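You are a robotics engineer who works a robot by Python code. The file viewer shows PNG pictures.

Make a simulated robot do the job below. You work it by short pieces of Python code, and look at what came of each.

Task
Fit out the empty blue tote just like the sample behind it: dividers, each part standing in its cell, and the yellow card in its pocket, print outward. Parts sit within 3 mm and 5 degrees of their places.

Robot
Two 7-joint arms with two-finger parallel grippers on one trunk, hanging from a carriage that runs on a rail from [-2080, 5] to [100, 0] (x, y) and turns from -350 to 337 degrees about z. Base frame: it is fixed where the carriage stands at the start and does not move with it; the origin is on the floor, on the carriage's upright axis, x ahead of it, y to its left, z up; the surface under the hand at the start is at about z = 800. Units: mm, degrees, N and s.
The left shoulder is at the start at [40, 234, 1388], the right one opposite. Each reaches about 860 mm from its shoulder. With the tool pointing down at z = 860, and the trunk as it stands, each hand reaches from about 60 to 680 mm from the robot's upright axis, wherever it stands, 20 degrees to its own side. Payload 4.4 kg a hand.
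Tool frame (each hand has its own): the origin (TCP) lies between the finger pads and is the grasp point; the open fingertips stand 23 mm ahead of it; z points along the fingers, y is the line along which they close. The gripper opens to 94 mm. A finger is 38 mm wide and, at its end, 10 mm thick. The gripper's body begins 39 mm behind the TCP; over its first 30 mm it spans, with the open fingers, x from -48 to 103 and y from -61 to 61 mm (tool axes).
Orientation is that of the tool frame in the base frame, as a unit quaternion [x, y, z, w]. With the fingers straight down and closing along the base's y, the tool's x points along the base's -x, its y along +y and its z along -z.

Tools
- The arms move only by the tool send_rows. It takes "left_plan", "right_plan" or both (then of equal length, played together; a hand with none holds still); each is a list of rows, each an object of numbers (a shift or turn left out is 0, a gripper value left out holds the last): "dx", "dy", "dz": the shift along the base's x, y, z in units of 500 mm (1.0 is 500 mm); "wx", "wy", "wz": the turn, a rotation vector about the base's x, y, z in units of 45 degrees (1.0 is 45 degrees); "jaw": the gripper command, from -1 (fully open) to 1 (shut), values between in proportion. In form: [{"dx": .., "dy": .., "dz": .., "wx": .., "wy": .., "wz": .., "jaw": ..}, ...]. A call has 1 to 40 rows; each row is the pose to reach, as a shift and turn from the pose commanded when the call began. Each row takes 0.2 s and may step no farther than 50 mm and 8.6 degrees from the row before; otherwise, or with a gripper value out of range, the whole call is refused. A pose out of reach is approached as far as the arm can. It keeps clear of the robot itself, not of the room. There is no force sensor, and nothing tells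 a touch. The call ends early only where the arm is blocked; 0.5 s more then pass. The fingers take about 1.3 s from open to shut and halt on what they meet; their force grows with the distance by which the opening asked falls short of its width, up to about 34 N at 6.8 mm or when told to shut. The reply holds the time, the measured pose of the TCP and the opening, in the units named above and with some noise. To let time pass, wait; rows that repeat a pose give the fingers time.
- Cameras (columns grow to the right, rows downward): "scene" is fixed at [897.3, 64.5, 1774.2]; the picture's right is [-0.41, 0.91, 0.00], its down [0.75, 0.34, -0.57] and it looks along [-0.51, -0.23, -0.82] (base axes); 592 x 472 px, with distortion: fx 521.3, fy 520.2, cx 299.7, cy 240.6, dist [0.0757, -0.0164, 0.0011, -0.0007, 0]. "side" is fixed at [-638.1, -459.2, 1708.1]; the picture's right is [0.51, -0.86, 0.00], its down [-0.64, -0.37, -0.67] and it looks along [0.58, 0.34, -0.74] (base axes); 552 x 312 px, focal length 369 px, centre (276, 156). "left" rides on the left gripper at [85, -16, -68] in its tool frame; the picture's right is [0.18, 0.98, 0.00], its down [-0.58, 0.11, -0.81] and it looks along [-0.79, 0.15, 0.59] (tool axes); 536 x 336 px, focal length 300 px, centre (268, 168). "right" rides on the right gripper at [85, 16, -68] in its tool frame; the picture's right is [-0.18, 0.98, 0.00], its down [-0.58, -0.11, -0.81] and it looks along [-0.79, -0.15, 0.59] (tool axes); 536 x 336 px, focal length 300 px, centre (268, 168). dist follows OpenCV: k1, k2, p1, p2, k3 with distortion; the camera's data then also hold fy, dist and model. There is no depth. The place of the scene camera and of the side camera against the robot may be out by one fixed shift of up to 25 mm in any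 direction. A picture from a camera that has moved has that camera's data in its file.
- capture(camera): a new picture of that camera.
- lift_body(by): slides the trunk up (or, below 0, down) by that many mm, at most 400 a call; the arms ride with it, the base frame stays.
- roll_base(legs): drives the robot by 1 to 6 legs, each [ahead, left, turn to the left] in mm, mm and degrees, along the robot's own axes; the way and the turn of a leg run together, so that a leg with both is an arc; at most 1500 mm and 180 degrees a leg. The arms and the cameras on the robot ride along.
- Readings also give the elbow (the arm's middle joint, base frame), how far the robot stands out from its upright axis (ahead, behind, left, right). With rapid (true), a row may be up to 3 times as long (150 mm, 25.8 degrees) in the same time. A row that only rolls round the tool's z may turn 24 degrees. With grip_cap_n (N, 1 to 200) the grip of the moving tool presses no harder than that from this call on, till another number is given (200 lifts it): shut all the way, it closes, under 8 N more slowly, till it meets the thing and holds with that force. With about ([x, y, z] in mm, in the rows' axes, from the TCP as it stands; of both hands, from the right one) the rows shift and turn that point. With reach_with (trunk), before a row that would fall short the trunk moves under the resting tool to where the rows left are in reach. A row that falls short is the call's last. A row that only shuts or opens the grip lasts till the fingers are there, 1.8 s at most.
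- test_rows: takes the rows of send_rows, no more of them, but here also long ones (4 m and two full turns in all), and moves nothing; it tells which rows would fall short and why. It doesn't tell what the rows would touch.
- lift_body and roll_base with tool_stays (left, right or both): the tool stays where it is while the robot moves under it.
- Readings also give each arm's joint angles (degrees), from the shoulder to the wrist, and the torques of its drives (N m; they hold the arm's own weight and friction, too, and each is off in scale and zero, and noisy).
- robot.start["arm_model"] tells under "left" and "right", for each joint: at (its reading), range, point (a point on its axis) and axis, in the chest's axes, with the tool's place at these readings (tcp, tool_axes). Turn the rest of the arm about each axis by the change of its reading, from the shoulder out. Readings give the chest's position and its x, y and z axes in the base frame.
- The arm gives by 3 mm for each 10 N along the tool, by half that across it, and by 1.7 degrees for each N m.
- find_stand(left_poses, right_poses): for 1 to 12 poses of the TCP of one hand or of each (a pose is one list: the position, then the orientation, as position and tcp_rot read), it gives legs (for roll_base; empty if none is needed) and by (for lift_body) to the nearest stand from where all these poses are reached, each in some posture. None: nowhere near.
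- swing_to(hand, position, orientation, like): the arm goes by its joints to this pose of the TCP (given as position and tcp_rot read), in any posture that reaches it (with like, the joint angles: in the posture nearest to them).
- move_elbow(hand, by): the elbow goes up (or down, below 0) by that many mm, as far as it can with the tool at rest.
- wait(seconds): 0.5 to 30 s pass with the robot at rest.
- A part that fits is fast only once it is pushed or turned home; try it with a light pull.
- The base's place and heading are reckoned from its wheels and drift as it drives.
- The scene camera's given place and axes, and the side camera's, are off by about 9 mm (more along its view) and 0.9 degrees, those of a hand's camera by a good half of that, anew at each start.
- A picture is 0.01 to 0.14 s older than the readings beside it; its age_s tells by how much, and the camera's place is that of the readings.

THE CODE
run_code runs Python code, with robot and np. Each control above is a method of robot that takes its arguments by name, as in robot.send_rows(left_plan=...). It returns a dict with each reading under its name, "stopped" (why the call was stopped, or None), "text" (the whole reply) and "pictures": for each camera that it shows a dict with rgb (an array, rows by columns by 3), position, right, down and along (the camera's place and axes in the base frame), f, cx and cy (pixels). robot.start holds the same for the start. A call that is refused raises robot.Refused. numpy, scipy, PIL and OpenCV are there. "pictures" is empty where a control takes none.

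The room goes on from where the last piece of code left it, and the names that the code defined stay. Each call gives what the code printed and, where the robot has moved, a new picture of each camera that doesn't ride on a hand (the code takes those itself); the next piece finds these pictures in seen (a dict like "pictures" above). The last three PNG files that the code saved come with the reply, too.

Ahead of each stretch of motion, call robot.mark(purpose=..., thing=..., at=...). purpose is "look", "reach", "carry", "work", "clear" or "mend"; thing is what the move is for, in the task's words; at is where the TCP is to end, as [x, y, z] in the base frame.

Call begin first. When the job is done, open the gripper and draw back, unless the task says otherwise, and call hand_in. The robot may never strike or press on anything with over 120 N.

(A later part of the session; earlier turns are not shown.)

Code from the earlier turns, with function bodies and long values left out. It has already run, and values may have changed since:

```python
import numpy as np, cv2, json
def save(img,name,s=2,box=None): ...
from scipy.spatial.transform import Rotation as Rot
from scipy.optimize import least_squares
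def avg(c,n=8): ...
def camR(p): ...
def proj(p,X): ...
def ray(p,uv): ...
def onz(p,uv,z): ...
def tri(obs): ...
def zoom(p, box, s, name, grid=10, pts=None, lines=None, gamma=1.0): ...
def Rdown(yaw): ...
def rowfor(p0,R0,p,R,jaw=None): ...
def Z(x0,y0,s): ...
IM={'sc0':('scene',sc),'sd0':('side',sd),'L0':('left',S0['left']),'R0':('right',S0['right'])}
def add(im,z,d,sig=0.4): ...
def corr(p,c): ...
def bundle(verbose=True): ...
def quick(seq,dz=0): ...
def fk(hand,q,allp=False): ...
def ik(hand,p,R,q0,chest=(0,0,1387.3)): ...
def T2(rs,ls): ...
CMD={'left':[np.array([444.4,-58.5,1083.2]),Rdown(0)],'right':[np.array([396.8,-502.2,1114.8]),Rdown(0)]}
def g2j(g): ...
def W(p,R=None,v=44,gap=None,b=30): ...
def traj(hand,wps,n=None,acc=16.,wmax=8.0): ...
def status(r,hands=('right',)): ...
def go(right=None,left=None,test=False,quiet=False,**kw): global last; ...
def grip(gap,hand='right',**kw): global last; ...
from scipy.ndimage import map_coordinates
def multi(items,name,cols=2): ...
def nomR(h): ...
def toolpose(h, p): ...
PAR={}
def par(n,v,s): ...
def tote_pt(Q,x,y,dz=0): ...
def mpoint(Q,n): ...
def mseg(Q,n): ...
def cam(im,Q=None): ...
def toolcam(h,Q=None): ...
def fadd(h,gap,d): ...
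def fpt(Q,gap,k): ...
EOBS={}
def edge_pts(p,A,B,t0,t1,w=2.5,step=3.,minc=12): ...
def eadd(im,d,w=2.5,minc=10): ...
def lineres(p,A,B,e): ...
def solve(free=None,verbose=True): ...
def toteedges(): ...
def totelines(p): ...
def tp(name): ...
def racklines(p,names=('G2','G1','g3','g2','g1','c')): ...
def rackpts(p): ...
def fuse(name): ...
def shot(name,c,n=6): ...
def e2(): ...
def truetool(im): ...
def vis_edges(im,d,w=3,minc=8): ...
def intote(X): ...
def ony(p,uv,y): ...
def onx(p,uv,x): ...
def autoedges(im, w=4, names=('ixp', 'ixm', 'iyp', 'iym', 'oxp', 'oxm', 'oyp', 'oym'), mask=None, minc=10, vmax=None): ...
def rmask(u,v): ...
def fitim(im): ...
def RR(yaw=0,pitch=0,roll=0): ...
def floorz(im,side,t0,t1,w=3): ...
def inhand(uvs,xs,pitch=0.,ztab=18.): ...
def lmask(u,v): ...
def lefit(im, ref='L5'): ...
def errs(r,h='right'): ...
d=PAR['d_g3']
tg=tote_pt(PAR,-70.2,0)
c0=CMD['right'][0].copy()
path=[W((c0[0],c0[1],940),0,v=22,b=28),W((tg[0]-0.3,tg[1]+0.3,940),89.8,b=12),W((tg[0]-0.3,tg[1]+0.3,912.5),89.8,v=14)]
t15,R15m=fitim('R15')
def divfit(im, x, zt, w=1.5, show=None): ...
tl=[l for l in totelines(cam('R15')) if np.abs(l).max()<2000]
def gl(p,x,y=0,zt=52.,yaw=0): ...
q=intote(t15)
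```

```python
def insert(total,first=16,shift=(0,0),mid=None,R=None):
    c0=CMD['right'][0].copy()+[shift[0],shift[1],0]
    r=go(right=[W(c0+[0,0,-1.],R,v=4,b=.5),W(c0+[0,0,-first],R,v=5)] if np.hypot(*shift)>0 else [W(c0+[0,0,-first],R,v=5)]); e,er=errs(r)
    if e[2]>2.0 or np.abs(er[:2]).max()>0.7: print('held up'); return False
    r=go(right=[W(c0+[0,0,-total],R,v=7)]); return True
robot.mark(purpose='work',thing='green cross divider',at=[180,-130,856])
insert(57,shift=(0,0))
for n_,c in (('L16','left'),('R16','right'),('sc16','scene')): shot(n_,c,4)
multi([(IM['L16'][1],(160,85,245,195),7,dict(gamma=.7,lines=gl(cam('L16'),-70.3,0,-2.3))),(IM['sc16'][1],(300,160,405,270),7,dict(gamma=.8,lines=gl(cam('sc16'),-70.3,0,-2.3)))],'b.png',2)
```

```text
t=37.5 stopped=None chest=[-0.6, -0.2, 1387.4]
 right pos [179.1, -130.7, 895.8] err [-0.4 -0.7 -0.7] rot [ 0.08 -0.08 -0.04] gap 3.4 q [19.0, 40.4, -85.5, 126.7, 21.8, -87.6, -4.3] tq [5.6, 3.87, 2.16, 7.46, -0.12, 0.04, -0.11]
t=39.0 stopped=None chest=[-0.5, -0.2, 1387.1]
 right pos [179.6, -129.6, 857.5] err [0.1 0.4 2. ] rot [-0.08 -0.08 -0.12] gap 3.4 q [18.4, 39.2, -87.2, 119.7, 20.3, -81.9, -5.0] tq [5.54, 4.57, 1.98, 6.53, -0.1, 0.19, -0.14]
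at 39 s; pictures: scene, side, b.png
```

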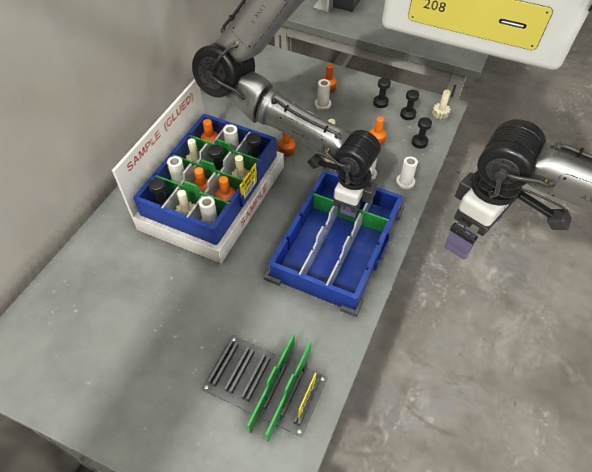

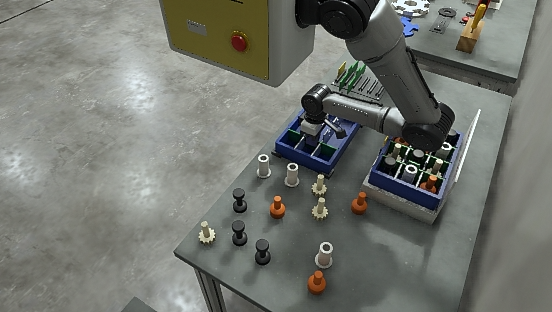

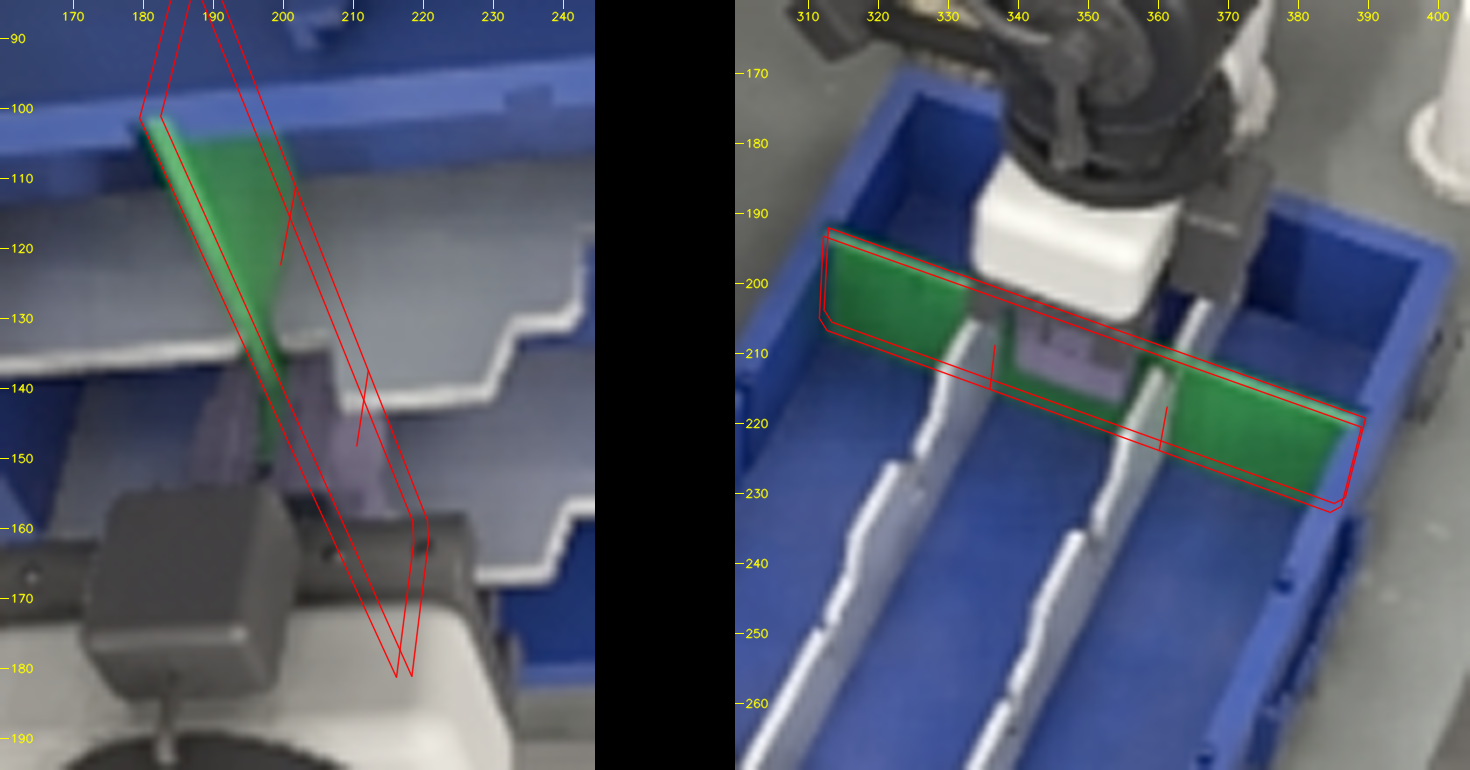

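```python
def fetch_green(n,xt,k,thing):
    robot.mark(purpose='clear',thing='green cross divider',at=list((CMD['right'][0]+[0,0,70]).round()))
    grip(18); c0=CMD['right'][0].copy(); d=PAR['d_'+n]
    robot.mark(purpose='reach',thing=thing,at=[610,round(d[1]),857])
    go(right=[W(c0+[0,0,72],None,v=25,b=30),W((d[0]+.1,d[1]+.3,928),0,b=28),W((d[0]+.1,d[1]+.3,857),0,v=15)])
    shot('R%da'%k,'right',4); r=grip(0)
    assert 2.5<r['right_finger_gap']<5
    tg=tote_pt(PAR,xt,0); c0=CMD['right'][0].copy()
    robot.mark(purpose='carry',thing=thing,at=[round(tg[0]),round(tg[1]),857])
    go(right=[W((c0[0],c0[1],942),0,v=22,b=28),W((tg[0]-0.2,tg[1]+0.3,942),89.9,b=12),W((tg[0]-0.2,tg[1]+0.3,911),89.9,v=14)])
    for n_,c in (('L%d'%k,'left'),('R%d'%k,'right'),('sc%d'%k,'scene')): shot(n_,c)
    R_='R%d'%k; autoedges(R_,mask=rmask); fitim(R_); autoedges(R_,w=2,mask=rmask); t,Rm=fitim(R_); lefit('L%d'%k)
    return intote(t)
def showgreen(k,x,y,zt):
    L=gl(cam('L%d'%k),x,y,zt); c=np.vstack(L); u0=int(c[:,0].mean())-32; v0=int(c[:,1].min())-14
    S=gl(cam('sc%d'%k),x,y,zt); c=np.vstack(S); a0=int(c[:,0].min())-8; b0=int(c[:,1].min())-8
    multi([(IM['L%d'%k][1],(u0,v0,u0+60,v0+70),11,dict(gamma=.7,lines=L)),(IM['R%da'%k][1],(215,85,305,215),6,dict(gamma=.7,pts=[(253.3,151.7),(271.3,203.3)]))],'a.png',2)
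    zoom(IM['sc%d'%k][1],(a0,b0,a0+102,b0+65),13,'b.png',gamma=.8,lines=S)
q=fetch_green('g2',0,17,'second green cross divider')
showgreen(17,q[0],q[1],q[2]-4.8)
```

```text
t=39.8 stopped=None chest=[-0.5, -0.3, 1387.0]
 right pos [179.7, -132.6, 855.3] err [ 0.2 -2.6 -0.2] rot [-0.08 -0.08 -0.12] gap 18.8 q [18.4, 39.1, -87.2, 119.5, 20.2, -81.8, -5.1] tq [5.37, 3.93, 2.2, 7.39, -0.08, 0.17, -0.1]
t=44.3 stopped=None chest=[-0.4, -0.4, 1387.3]
 right pos [612.6, -116.6, 857.2] err [ 2.4 -1.   0.2] rot [ 0.   -0.23  0.23] gap 18.8 q [47.3, 1.6, -49.3, 32.3, 37.1, -71.0, 23.7] tq [19.79, -1.65, 1.67, 5.77, -0.1, 0.06, -0.09]
t=45.0 stopped=None chest=[-0.5, -0.2, 1387.3]
 right pos [610.3, -116.8, 858.2] err [ 0.1 -1.2  1.2] rot [ 0.11 -0.23  0.23] gap 3.7 q [47.0, 1.8, -49.4, 33.0, 37.0, -71.2, 24.0] tq [20.1, -1.48, 1.93, 5.7, -0.13, 0.11, -0.11]
t=49.3 stopped=None chest=[-0.5, -0.3, 1387.0]
 right pos [251.1, -130.0, 910.1] err [ 1.3  0.1 -0.9] rot [-0.   -0.16  0.1 ] gap 3.7 q [24.8, 39.1, -79.7, 122.7, 30.9, -88.1, -10.4] tq [7.87, 3.93, 3.34, 6.89, -0.12, 0.2, -0.09]
R17 [ 0.23 -0.17 -0.33 -0.02 -0.05  0.03] {'ixp': (37, -0.05), 'ixm': (6, 0.02), 'iyp': (66, -0.02), 'oxp': (34, 0.04), 'oyp': (70, -0.01)}
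R17 tool [ 249.89 -129.63  910.08] -cmd [ 0.04  0.48 -0.92] rot [ 0.03 -0.15  0.1 ]
   in tote [-0.16  0.77 54.5 ] rot [-0.09 -0.14 90.13]
R17 [ 0.24 -0.17 -0.34 -0.02 -0.05  0.03] {'ixp': (37, -0.05), 'ixm': (7, 0.03), 'iyp': (67, -0.01), 'oxp': (38, 0.04), 'oyp': (74, -0.01)}
R17 tool [ 249.88 -129.63  910.08] -cmd [ 0.04  0.47 -0.92] rot [ 0.03 -0.15  0.1 ]
   in tote [-0.16  0.77 54.5 ] rot [-0.09 -0.14 90.13]
L17 [ 0.08  0.1   0.01  0.02 -0.01 -0.02] {'ixp': (7, 0.06), 'oxp': (10, -0.05), 'iyp': (53, 0.08), 'oyp': (63, -0.1)}
L17 tool [ 311.16  119.8  1084.19] -cmd [ 1.16 -0.2  -0.81] rot [ 0.04 -0.14  0.26]
   in tote [ 60.59 250.33 228.62] rot [   0.16   -0.06 -107.62]
at 49 s; pictures: scene, side, a.png, b.png
```

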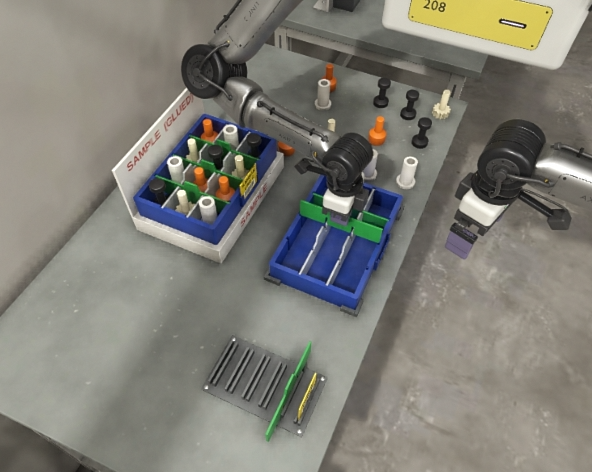

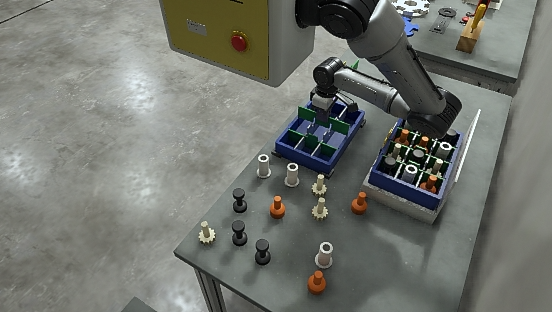

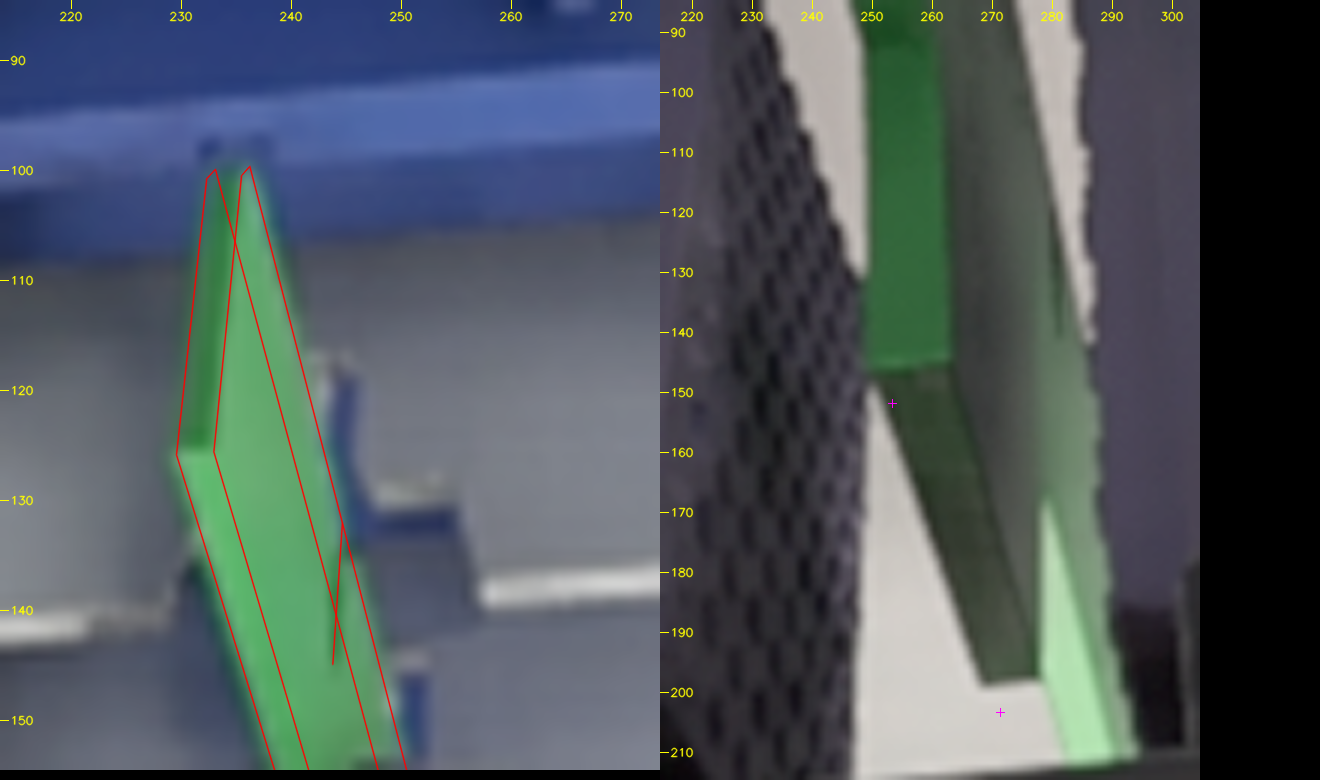

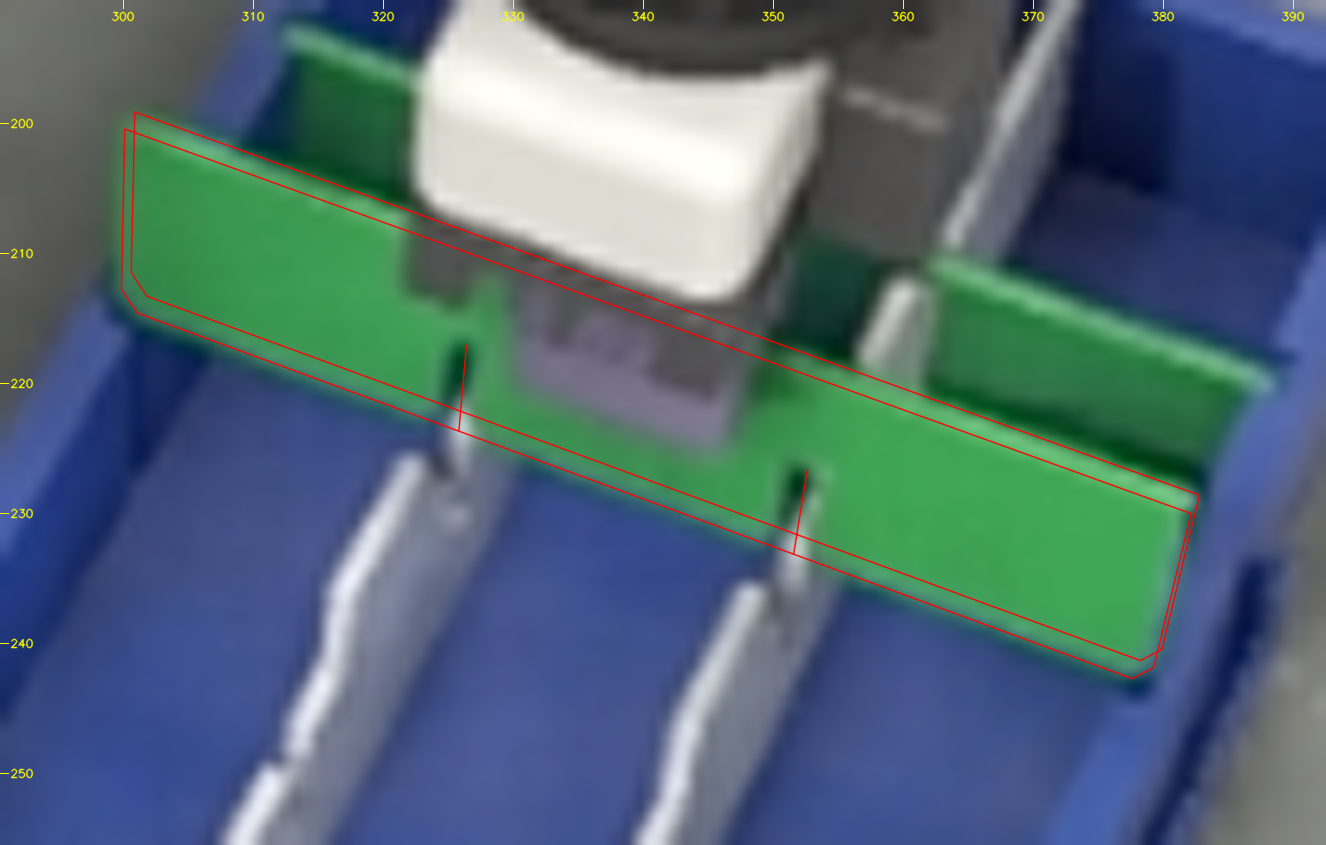

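```python
def showseat(k,x):
    for n_,c in (('L%d'%k,'left'),('sc%d'%k,'scene')): shot(n_,c,4)
    L=gl(cam('L%d'%k),x,0,-2.3); c=np.vstack(L); u0=int(c[:,0].mean())-42
    S=gl(cam('sc%d'%k),x,0,-2.3); c=np.vstack(S); a0=int(c[:,0].min())-12; b0=int(c[:,1].min())-30
    multi([(IM['L%d'%k][1],(u0,80,u0+85,190),7,dict(gamma=.7,lines=L)),(IM['sc%d'%k][1],(a0,b0,a0+105,b0+110),7,dict(gamma=.8,lines=S))],'c.png',2)
robot.mark(purpose='work',thing='second green cross divider',at=[250,-130,857])
insert(53.5,first=13); showseat(18,0)
```

```text
t=50.2 stopped=None chest=[-0.5, -0.3, 1387.0]
 right pos [249.8, -130.3, 896.9] err [-0.  -0.2 -1.1] rot [-0.   -0.16  0.1 ] gap 3.7 q [24.3, 38.9, -80.1, 120.7, 30.2, -86.3, -11.1] tq [7.75, 3.65, 3.22, 6.44, -0.14, 0.24, -0.17]
t=51.7 stopped=None chest=[-0.5, -0.3, 1387.1]
 right pos [249.8, -131.5, 859.4] err [-0.  -1.4  1.9] rot [-0.   -0.16  0.1 ] gap 3.7 q [22.6, 37.4, -81.1, 114.0, 28.0, -81.0, -12.7] tq [7.12, 3.9, 2.68, 5.23, -0.17, 0.24, -0.1]
at 52 s; pictures: scene, side, c.png
```

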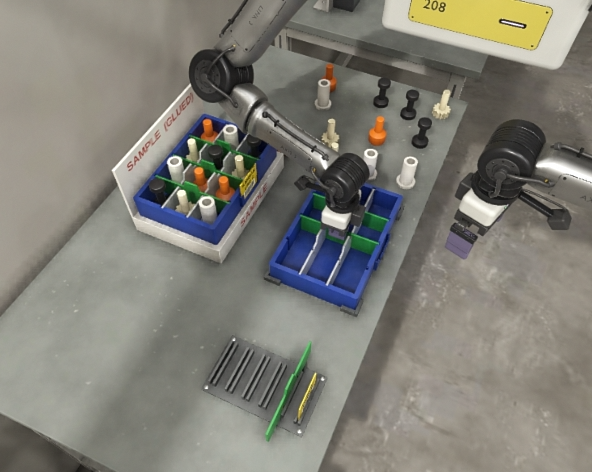

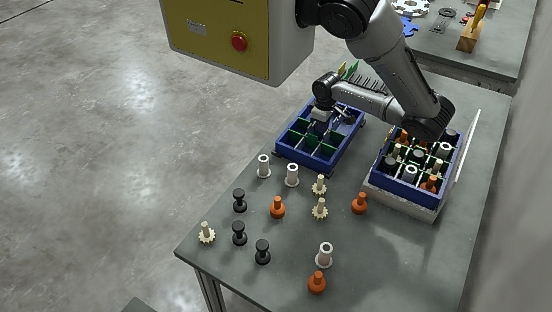

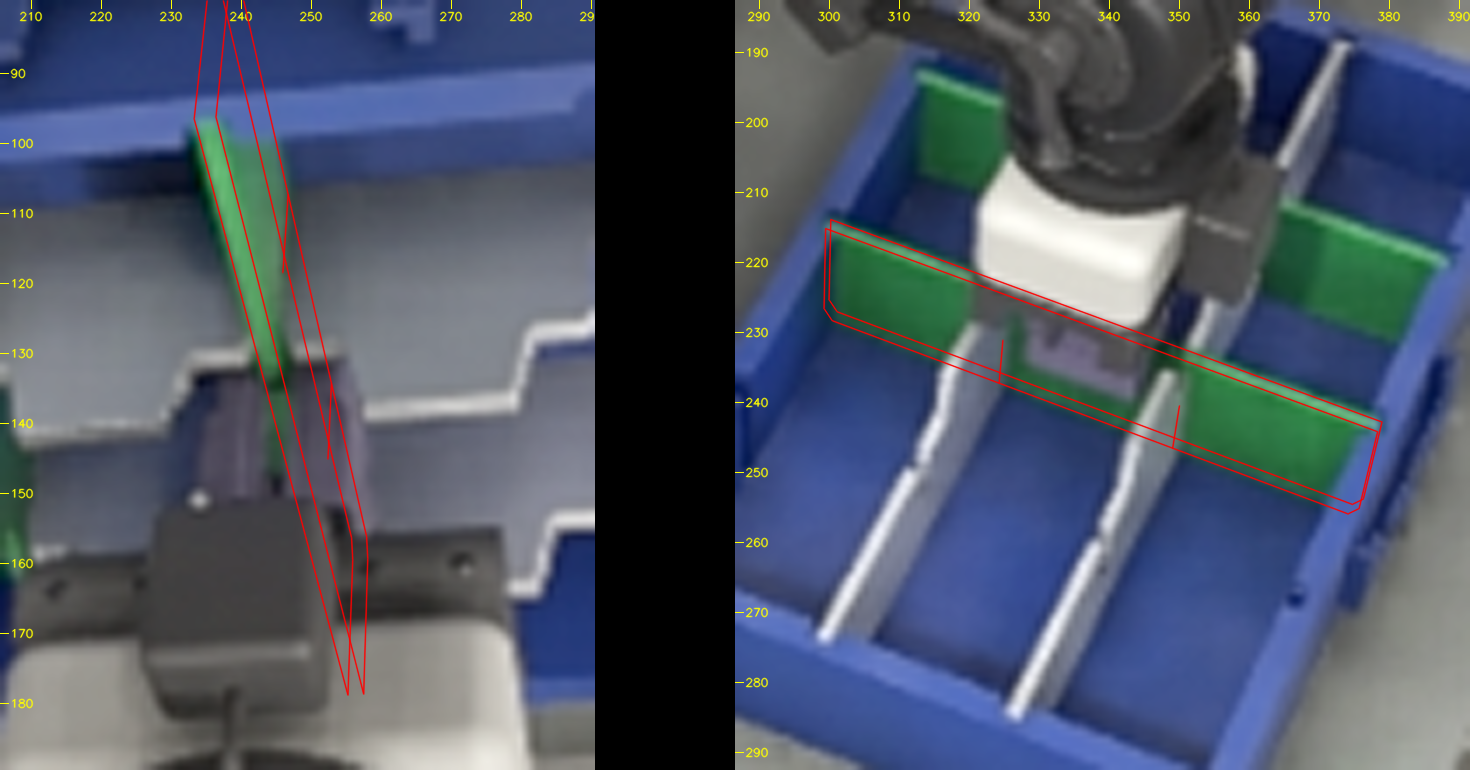

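```python
q=fetch_green('g1',70.3,19,'third green cross divider')
showgreen(19,q[0],q[1],q[2]-4.8)
```

```text
t=52.5 stopped=None chest=[-0.5, -0.3, 1386.9]
 right pos [249.5, -130.9, 856.3] err [-0.3 -0.8 -1.2] rot [-0.   -0.16  0.1 ] gap 17.7 q [22.5, 37.4, -81.1, 113.8, 28.0, -80.9, -12.8] tq [7.87, 3.65, 3.17, 6.92, -0.12, 0.09, -0.11]
t=57.0 stopped=None chest=[-0.5, -0.0, 1387.4]
 right pos [610.3, -81.2, 860.5] err [ 0.1 -0.5  3.5] rot [0.11 0.23 0.11] gap 17.7 q [48.9, -3.3, -48.8, 26.8, 35.5, -69.7, 24.4] tq [19.68, -2.32, 1.28, 5.77, -0.13, 0.05, -0.07]
t=57.7 stopped=None chest=[-0.5, 0.2, 1387.4]
 right pos [610.5, -83.2, 857.5] err [ 0.3 -2.5  0.5] rot [0.23 0.23 0.  ] gap 3.6 q [48.8, -3.2, -48.8, 27.0, 35.5, -69.7, 24.6] tq [20.88, -2.78, 1.73, 5.38, -0.13, 0.16, -0.12]
t=61.9 stopped=None chest=[-0.4, -0.7, 1388.2]
 right pos [320.8, -132.7, 910.6] err [ 0.7 -2.5 -0.4] rot [-0.   -0.16  0.1 ] gap 3.8 q [29.6, 36.8, -75.0, 114.2, 37.7, -86.8, -17.5] tq [10.33, 3.84, 4.73, 6.52, -0.16, 0.19, -0.1]
R19 [-0.34 -0.35 -0.02 -0.06  0.03 -0.01] {'ixp': (47, -0.06), 'iyp': (61, -0.02), 'oxp': (69, 0.04), 'oyp': (60, 0.02)}
R19 tool [ 320.25 -131.35  910.66] -cmd [ 0.1  -1.11 -0.34] rot [-0.03 -0.14 -0.03]
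   in tote [70.2  -0.81 55.08] rot [-0.13 -0.08 89.99]
R19 [-0.33 -0.35 -0.01 -0.06  0.03 -0.01] {'ixp': (46, -0.06), 'iyp': (61, -0.02), 'oxp': (68, 0.04), 'oyp': (66, 0.02)}
R19 tool [ 320.25 -131.35  910.65] -cmd [ 0.11 -1.1  -0.35] rot [-0.03 -0.14 -0.03]
   in tote [70.21 -0.8  55.08] rot [-0.13 -0.08 89.99]
L19 [ 0.08  0.06  0.    0.01 -0.01 -0.02] {'ixp': (7, 0.07), 'oxp': (10, -0.04), 'iyp': (54, 0.11), 'oyp': (63, -0.11)}
L19 tool [ 311.08  119.99 1084.15] -cmd [ 1.08 -0.01 -0.85] rot [ 0.05 -0.14  0.26]
   in tote [ 60.51 250.52 228.58] rot [   0.17   -0.05 -107.62]
at 62 s; pictures: scene, side, a.png, b.png
```

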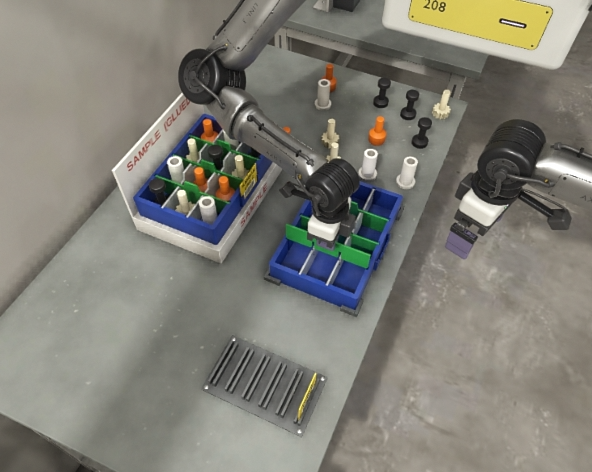

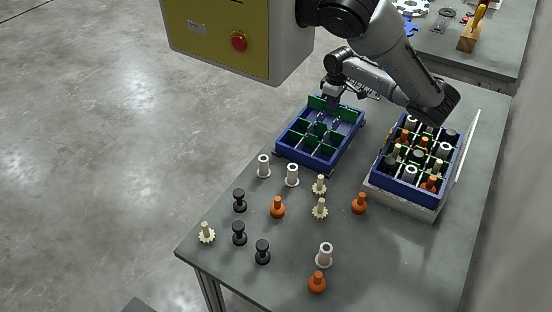

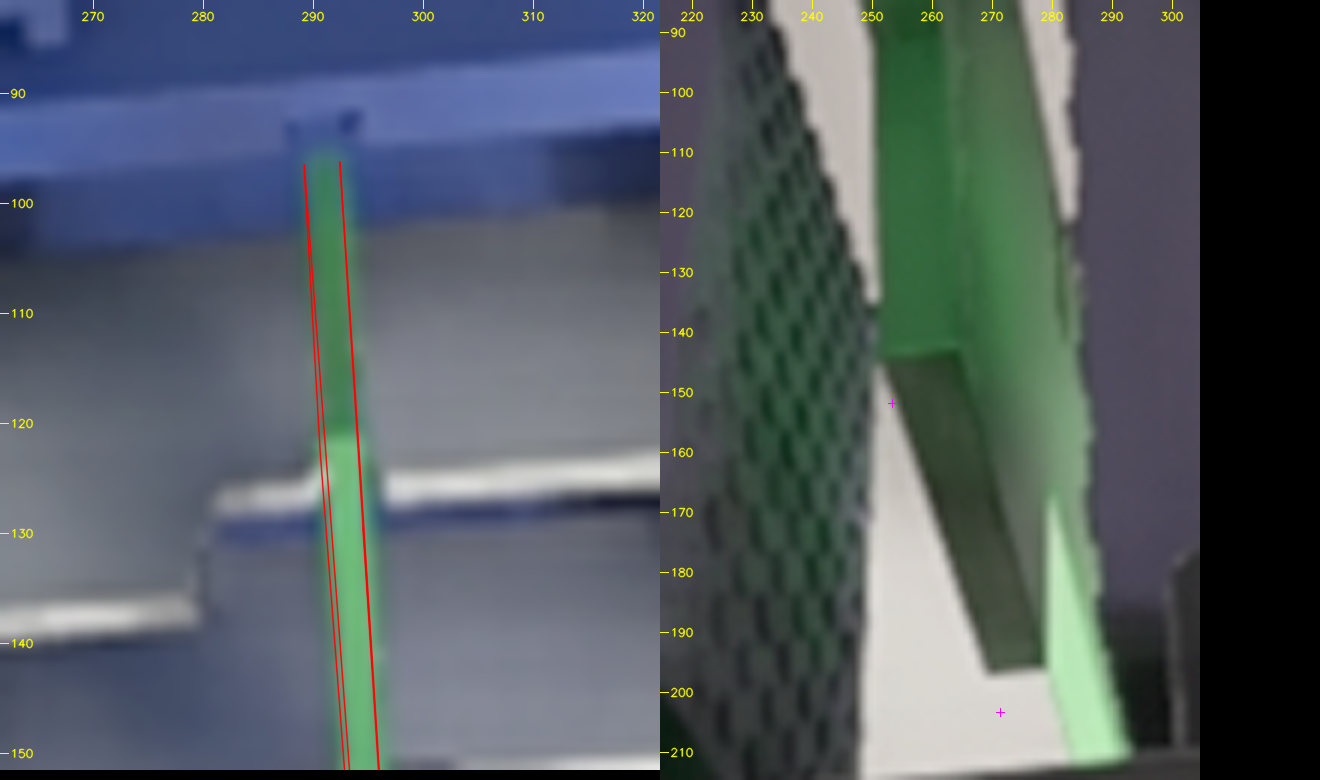

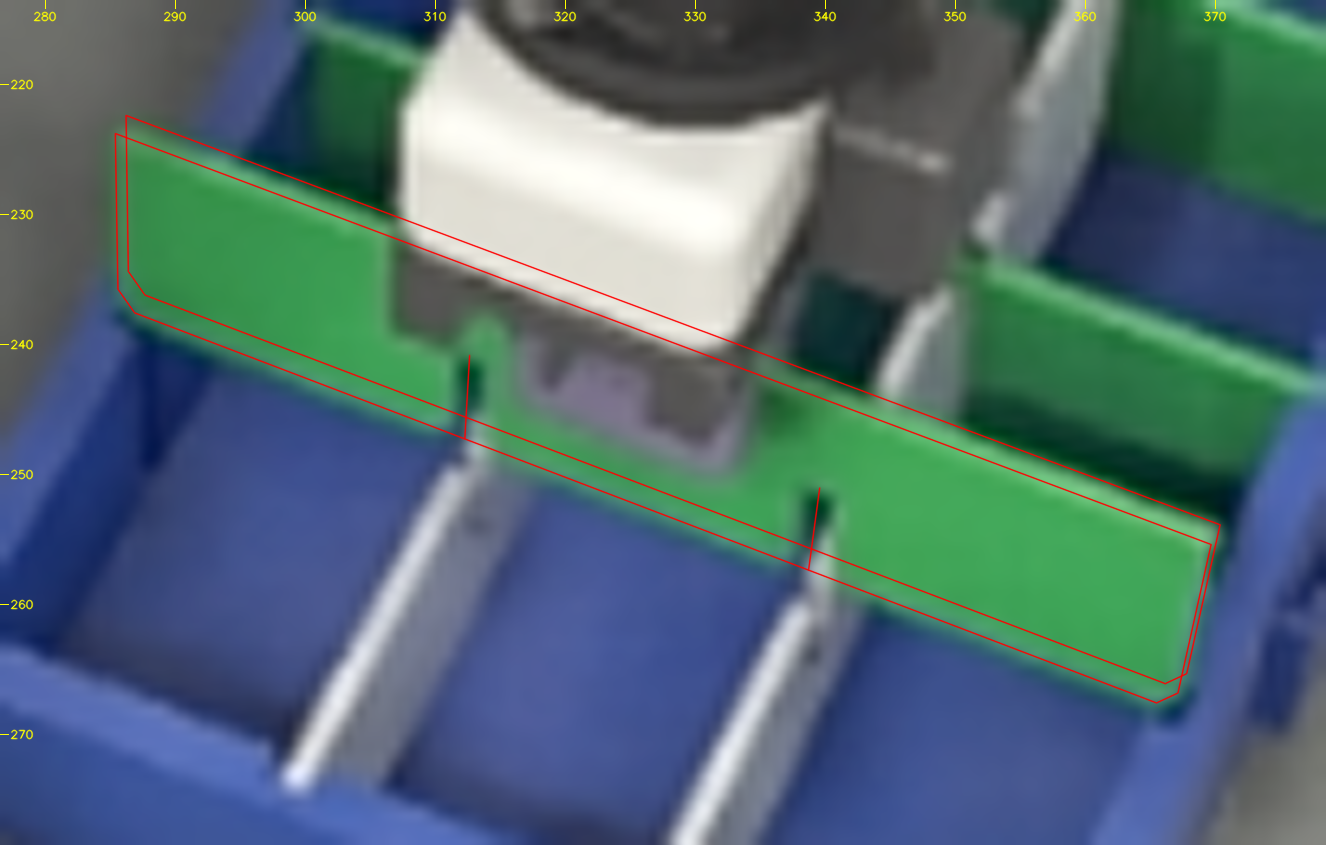

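```python
robot.mark(purpose='work',thing='third green cross divider',at=[320,-130,857])
insert(53.3,first=13,shift=(-0.2,0.6)); showseat(20,70.3)
```

```text
t=62.8 stopped=None chest=[-0.3, -0.7, 1388.2]
 right pos [320.2, -131.3, 896.5] err [ 0.3 -1.7 -1.5] rot [-0.   -0.16  0.1 ] gap 3.8 q [28.9, 36.2, -75.5, 112.1, 36.8, -85.1, -18.1] tq [10.14, 2.95, 4.35, 6.52, -0.13, 0.21, -0.11]
t=64.3 stopped=None chest=[-0.2, -0.7, 1388.4]
 right pos [320.2, -130.2, 859.3] err [ 0.3 -0.6  1.6] rot [-0.24 -0.08  0.02] gap 3.8 q [27.2, 34.4, -76.7, 105.8, 34.5, -80.4, -19.8] tq [9.47, 3.64, 3.94, 5.36, -0.08, 0.5, -0.2]
at 64 s; pictures: scene, side, c.png
```

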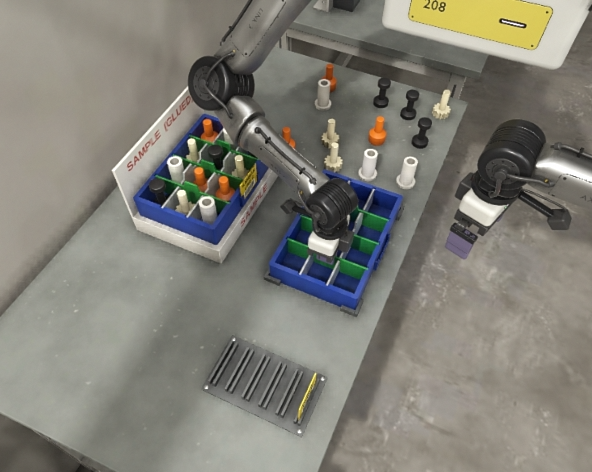

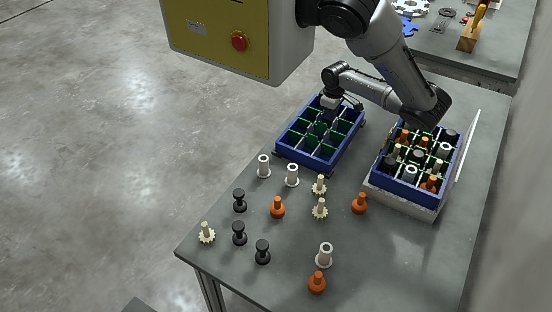

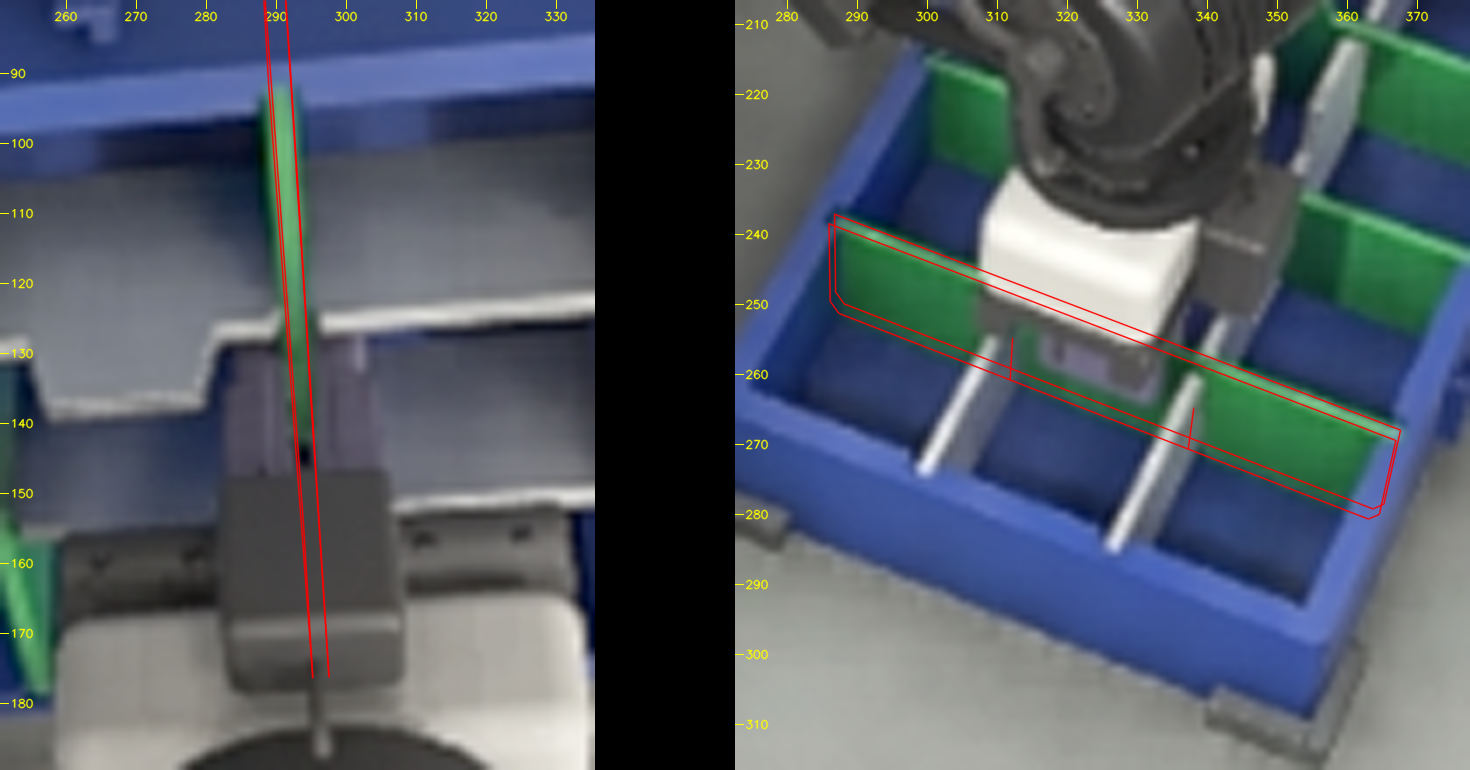

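```python
for k in [k for k in EOBS if k[0] in('R6','R7','R8','L11','L15','L17','L19','L5')]: del EOBS[k]
EOBS.pop(('R17','ixm'),None)
solve(verbose=False)
for k in ['cal_scene','cal_side','cal_left','cal_right','tote','tdim']: print(k,PAR[k].round(2))
for k in sorted(PAR):
    if k.startswith('p_') : print(k,PAR[k].round(1))
multi([(IM['sd2'][1],(190,140,380,300),4,dict(gamma=.8)),(IM['sc2'][1],(270,55,460,215),4,dict(gamma=.8))],'a.png',1)
multi([(IM['L2'][1],(125,145,195,235),9,dict(gamma=.8)),(IM['R15'][1],(466,30,536,120),9,dict(gamma=1.5))],'b.png',2)
```

```text
cal_scene [-6.77  3.89 -2.84 -0.48 -0.62  0.39]
cal_side [ 9.47  0.56  4.62 -0.53 -0.08  0.41]
cal_left [ 0.39 -3.42  1.54  0.16 -0.19  0.58]
cal_right [ 0.71  3.91  6.73 -0.38 -0.33 -0.06]
tote [ 249.94 -130.31   -0.13  855.7 ]
tdim [138.26  88.86 148.49  99.07  70.    30.3    4.  ]
p_K1 [-136.6  -55.8  871.3]
p_K2 [-225.1 -115.8  871.4]
p_K3 [-240.5 -199.4  871.4]
p_O1 [  34.2 -359.   871.3]
p_O2 [ -99.6 -161.   872.8]
p_O3 [-240.7 -357.5  871.9]
p_W1 [  9.5 -46.3 874.4]
p_W2 [  24.1 -141.   874.1]
p_W3 [-167.7 -342.8  873. ]
p_Y1 [  33.1 -230.1  872.8]
p_Y2 [ -40.7 -269.1  872.3]
p_Y3 [-268.4  -37.6  872.7]
p_sK1 [ 355.  -510.1  926.8]
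p_sK2 [ 215.3 -449.4  926.3]
p_sK3 [ 145.5 -387.7  926.6]
p_sO1 [ 284.7 -389.3  927.9]
p_sO2 [ 283.9 -450.5  927. ]
p_sO3 [ 143.3 -510.5  927.7]
p_sW1 [ 354.9 -389.6  928.9]
p_sW2 [ 284.4 -511.4  928.7]
p_sW3 [ 143.8 -450.1  928.5]
p_sY1 [ 354.7 -450.3  926.6]
p_sY2 [ 214.  -389.6  927.7]
p_sY3 [ 213.2 -510.7  926.7]
p_scr_fp [663.6 -36.2 804.8]
p_scr_nm [ 557.3 -228.4  805.1]
p_scr_np [557.7 -36.4 804.7]
at 64 s; pictures: a.png, b.png
```

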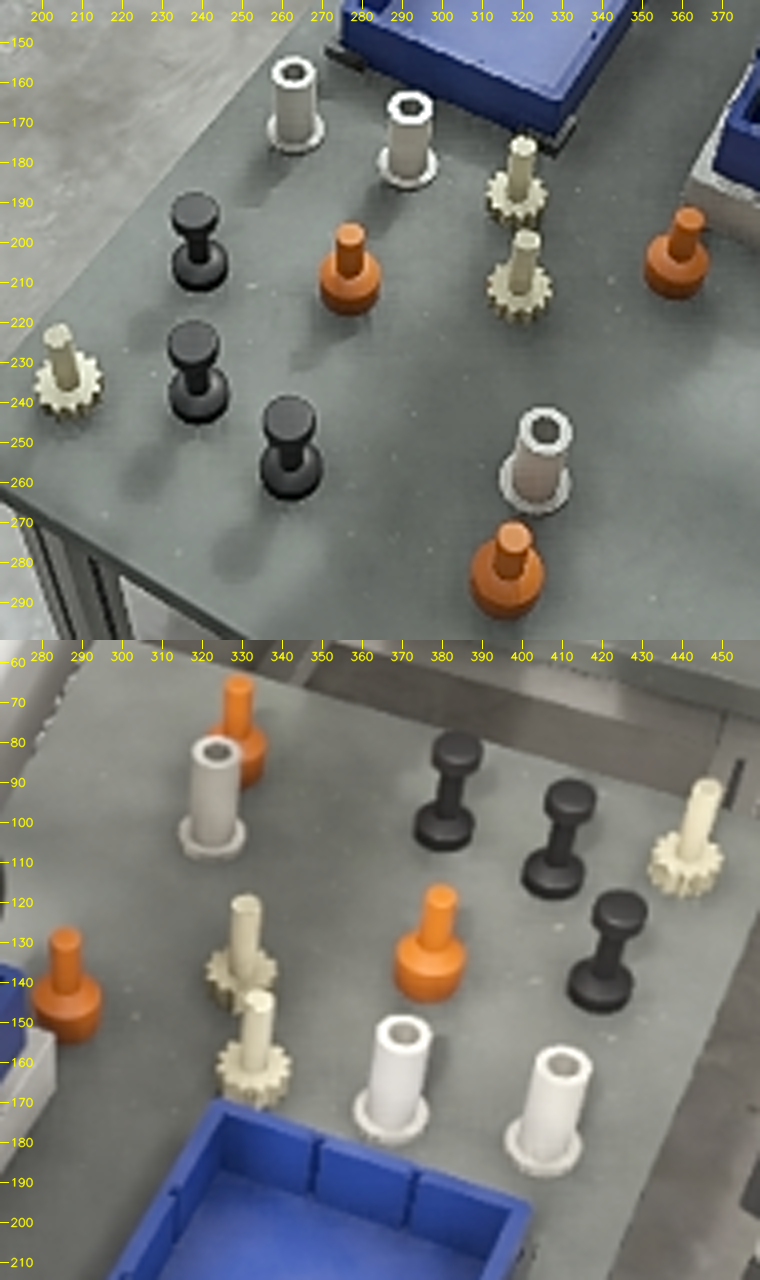

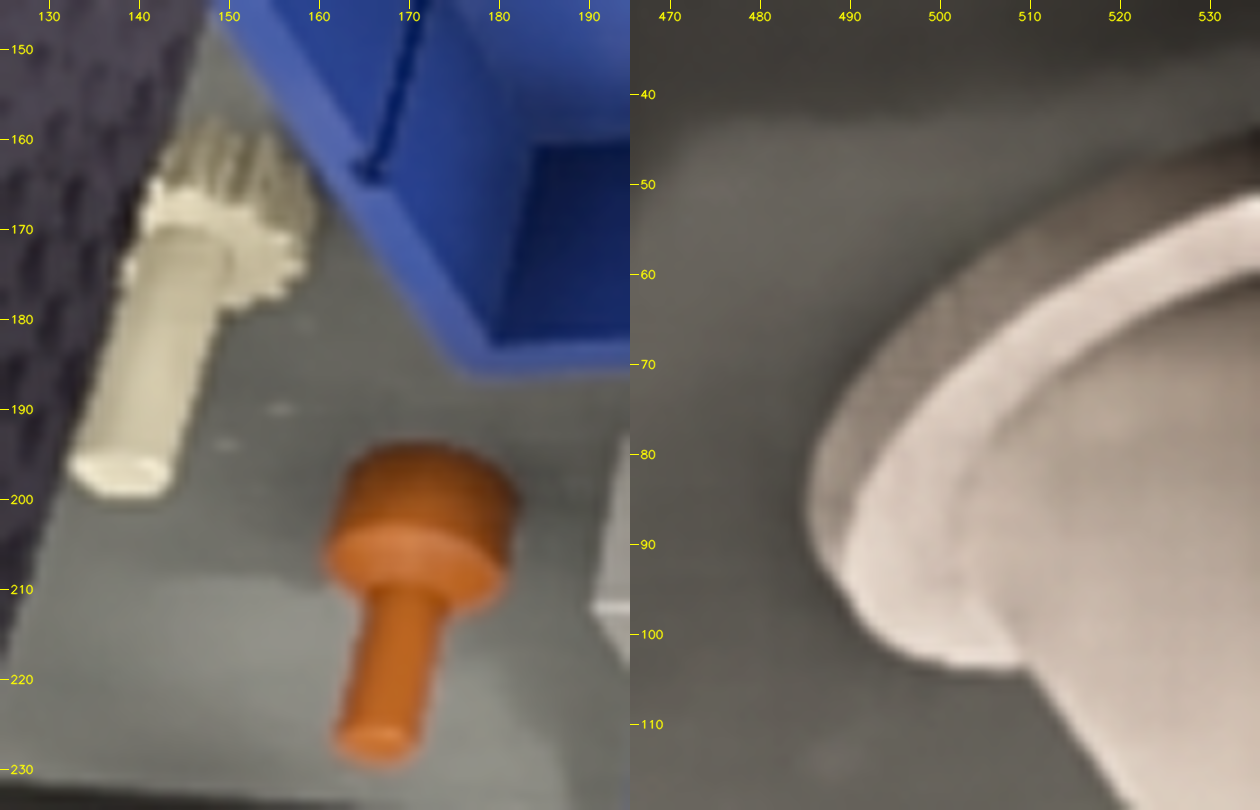

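```python
ZT=800.4
SH={'W':np.array([20,6,14.5,74.]),'O':np.array([20,22,32,8.5,72.]),'Y':np.array([19.5,18,8.5,72.]),'K':np.array([19,10,18,7.5,62,15,72.])}
def profile(k,s=None):
    s=SH[k] if s is None else s
    if k in'WY': return [((0,s[0]),(s[1],s[0])),((s[1],s[2]),(s[3],s[2]))]
    if k=='O': return [((0,s[0]),(s[1],s[0])),((s[1],s[0]),(s[2],s[3])),((s[2],s[3]),(s[4],s[3]))]
    return [((0,s[0]),(s[1],s[0])),((s[1],s[0]),(s[2],s[3])),((s[2],s[3]),(s[4],s[3])),((s[4],s[5]),(s[6],s[5]))]
TH=np.linspace(0,2*np.pi,48,endpoint=False); CIR=np.stack([np.cos(TH),np.sin(TH),0*TH],1)
def hulls(p,k,B,s=None,Rm=np.eye(3)):
    H=[]
    for a,b in profile(k,s):
        X=np.vstack([CIR*a[1]+[0,0,a[0]],CIR*b[1]+[0,0,b[0]]])@Rm.T+B; uv=proj(p,X)
        H.append(uv[cv2.convexHull(uv.astype(np.float32),returnPoints=False)[:,0]])
    return H
def sdist(H,pts):
    out=np.full(len(pts),1e9)
    for h in H:
        a=h;b=np.roll(h,-1,0);d=b-a;L=np.linalg.norm(d,axis=1)+1e-9;n=np.stack([d[:,1],-d[:,0]],1)/L[:,None]
        if ((h.mean(0)-a)*n).sum(1).mean()>0:n=-n
        ok=L>1e-3; out=np.minimum(out,((pts[:,None,:]-a[ok])*n[ok]).sum(2).max(1))
    return out
def raybox(o,X,box):
    c,Rb,h=box; o_=(o-c)@Rb; d=(X-c)@Rb-o_; d=np.where(np.abs(d)<1e-9,1e-9,d)
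    t1=(-h-o_)/d;t2=(h-o_)/d; a=np.minimum(t1,t2).max(1);b=np.maximum(t1,t2).min(1); return (a<b)&(b>0)&(a<1)
def toteboxes(m=1.):
    Rb=Rot.from_euler('z',PAR['tote'][2],degrees=True).as_matrix();B=[]
    def bx(x,y,z0,z1,hx,hy): B.append((tote_pt(PAR,x,y,(z0+z1)/2),Rb,np.array([hx+m,hy+m,(z1-z0)/2+m])))
    for s in(-1,1):
        bx(s*143.3,0,-55,0,5,99);bx(0,s*94,-55,0,148,5);bx(0,s*30.3,-50,-2,142,2)
        for t in(-1,1): bx(t*35,s*30.3,-2,16,17,2)
    for k in(-1,0,1): bx(k*70.3,0,-50,-2,2,93);bx(k*70.3,0,-2,16,2,17)
    return B
def handboxes(t,Rt,gap,m=1.):
    B=[(t+Rt@np.array([0,0,-90]),Rt,np.array([36,62,51.])),(t+Rt@np.array([-35,0,-60]),Rt,np.array([16,18,22.]))]
    for s in(-1,1):
        B.append((t+Rt@np.array([0,s*(gap/2+5.5),-8]),Rt,np.array([18.6+m,5.5+m,31+m])));B.append((t+Rt@np.array([0,s*(gap/2+9),-20]),Rt,np.array([18.6+m,9+m,22+m])))
    return B
def siledges(p,k,B,w=2.,boxes=(),others=(),Rm=np.eye(3),minc=8,step=None,zr=(-9,99)):
    H=hulls(p,k,B,Rm=Rm); img=p['rgb'].astype(float); P_=[];N=[]
    size=np.ptp(np.vstack(H),axis=0).max(); step=step or max(1.,size/60)
    for h in H:
        a=np.vstack([h,h[:1]]);s=np.r_[0,np.cumsum(np.linalg.norm(np.diff(a,axis=0),axis=1))];t=np.arange(0,s[-1],step)
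        f=lambda t:np.stack([np.interp(t%s[-1],s,a[:,0]),np.interp(t%s[-1],s,a[:,1])],1)
        q=f(t);d=f(t+.5)-f(t-.5);n=np.stack([d[:,1],-d[:,0]],1);n/=np.linalg.norm(n,axis=1,keepdims=True)
        n*=np.sign(((q-h.mean(0))*n).sum(1))[:,None]; ok=sdist(H,q+n*1.5)>1.2; P_.append(q[ok]);N.append(n[ok])
    P_=np.vstack(P_);N=np.vstack(N); ok=(P_[:,0]>4)&(P_[:,0]<img.shape[1]-5)&(P_[:,1]>3)&(P_[:,1]<img.shape[0]-5)
    P_,N=P_[ok],N[ok]
    if not len(P_): return np.zeros((0,2))
    ok=np.ones(len(P_),bool)
    for off in(-1.2,1.2):
        d=ray(p,P_+N*off);o=p['position'];ax=Rm[:,2];dp=d-np.outer(d@ax,ax);tt=((B-o)@dp.T)/(dp*dp).sum(1);X=o+d*tt[:,None]
        zz=(X-B)@ax; ok&=(zz>zr[0]-25*(zr[0]<0))&(zz<zr[1]+25*(zr[1]>90))
        for b in boxes: ok&=~raybox(o,X,b)
    for k2,B2 in others:
        if np.linalg.norm(B2-p['position'])<np.linalg.norm(B-p['position'])+40 and (B2-p['position'])@p['along']>30: ok&=sdist(hulls(p,k2,B2),P_)>2
    out=[];s=np.arange(-w-1.5,w+1.51,.25)
    for q,n in zip(P_[ok],N[ok]):
        xy=q+s[:,None]*n; pr=np.stack([map_coordinates(img[...,c],[xy[:,1],xy[:,0]],order=1,mode='nearest') for c in range(3)],1)
        gr=np.linalg.norm(pr[4:]-pr[:-4],axis=1);sm=s[2:-2];i=np.argmax(gr*(np.abs(sm)<=w))
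        if gr[i]<minc or abs(sm[i])>=w: continue
        wt=np.clip(gr-.6*gr[i],0,None)*(np.abs(sm-sm[i])<=1.25); out.append(q+n*(wt@sm/wt.sum()))
    return np.array(out).reshape(-1,2)
LOOSE={k:np.r_[PAR['p_'+k][:2],ZT] for k in ['O1','O2','O3','W1','W2','W3','Y1','Y2','Y3','K1','K2','K3']}
def fitkind(k,ims=('sc2','sd2'),extra=()):
    ns=[n for n in LOOSE if n[0]==k]
    for it,w in enumerate((2,1.5,1.2)):
        E={(n,im):siledges(cam(im),k,LOOSE[n],w,boxes=toteboxes()[:5],others=[(m[0],LOOSE[m]) for m in LOOSE if m!=n]) for n in ns for im in list(ims)+[i for m,i in extra if m==n]}
        C={im:cam(im) for _,im in E}; s0=SH[k].copy()
        def f(x):
            r=[sdist(hulls(C[im],k,np.r_[x[2*ns.index(n):2*ns.index(n)+2],ZT],x[6:]),e)/.3 for (n,im),e in E.items() if len(e)]
            return np.concatenate(r+[(x[6:]-s0)/3])
        s=least_squares(f,np.r_[np.concatenate([LOOSE[n][:2] for n in ns]),SH[k]],loss='soft_l1',diff_step=1e-4)
        for i,n in enumerate(ns): LOOSE[n][:2]=s.x[2*i:2*i+2]
        SH[k]=s.x[6:]
    print(k,SH[k].round(1),{n:LOOSE[n][:2].round(1).tolist() for n in ns},'rms',(np.std(s.fun)*.3).round(2))
fitkind('W');fitkind('O',extra=[('O1','L2')]);fitkind('Y');fitkind('K')
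def outl(p,items): 
    return [np.vstack([h,h[:1]]) for k,B in items for h in hulls(p,k,B)]
it=[(n[0],B) for n,B in LOOSE.items()]
multi([(IM['sd2'][1],(190,140,380,300),4,dict(gamma=.8,lines=outl(cam('sd2'),it))),(IM['sc2'][1],(270,55,460,215),4,dict(gamma=.8,lines=outl(cam('sc2'),it)))],'a.png',2)
```

```text
W [21.5 10.4 15.8 73.5] {'W1': [9.7, -46.4], 'W2': [24.2, -140.5], 'W3': [-167.6, -342.6]} rms 0.42
O [21.2 25.1 34.6  9.4 72.1] {'O1': [34.6, -358.8], 'O2': [-99.3, -160.8], 'O3': [-240.2, -357.0]} rms 0.3
Y [20.8 18.8  8.7 72.6] {'Y1': [33.8, -229.4], 'Y2': [-40.2, -268.5], 'Y3': [-268.4, -36.8]} rms 0.58
K [20.9 10.1 18.   8.5 60.5 16.7 71. ] {'K1': [-137.3, -55.3], 'K2': [-226.5, -115.8], 'K3': [-241.4, -199.6]} rms 0.16
at 64 s; pictures: a.png
```

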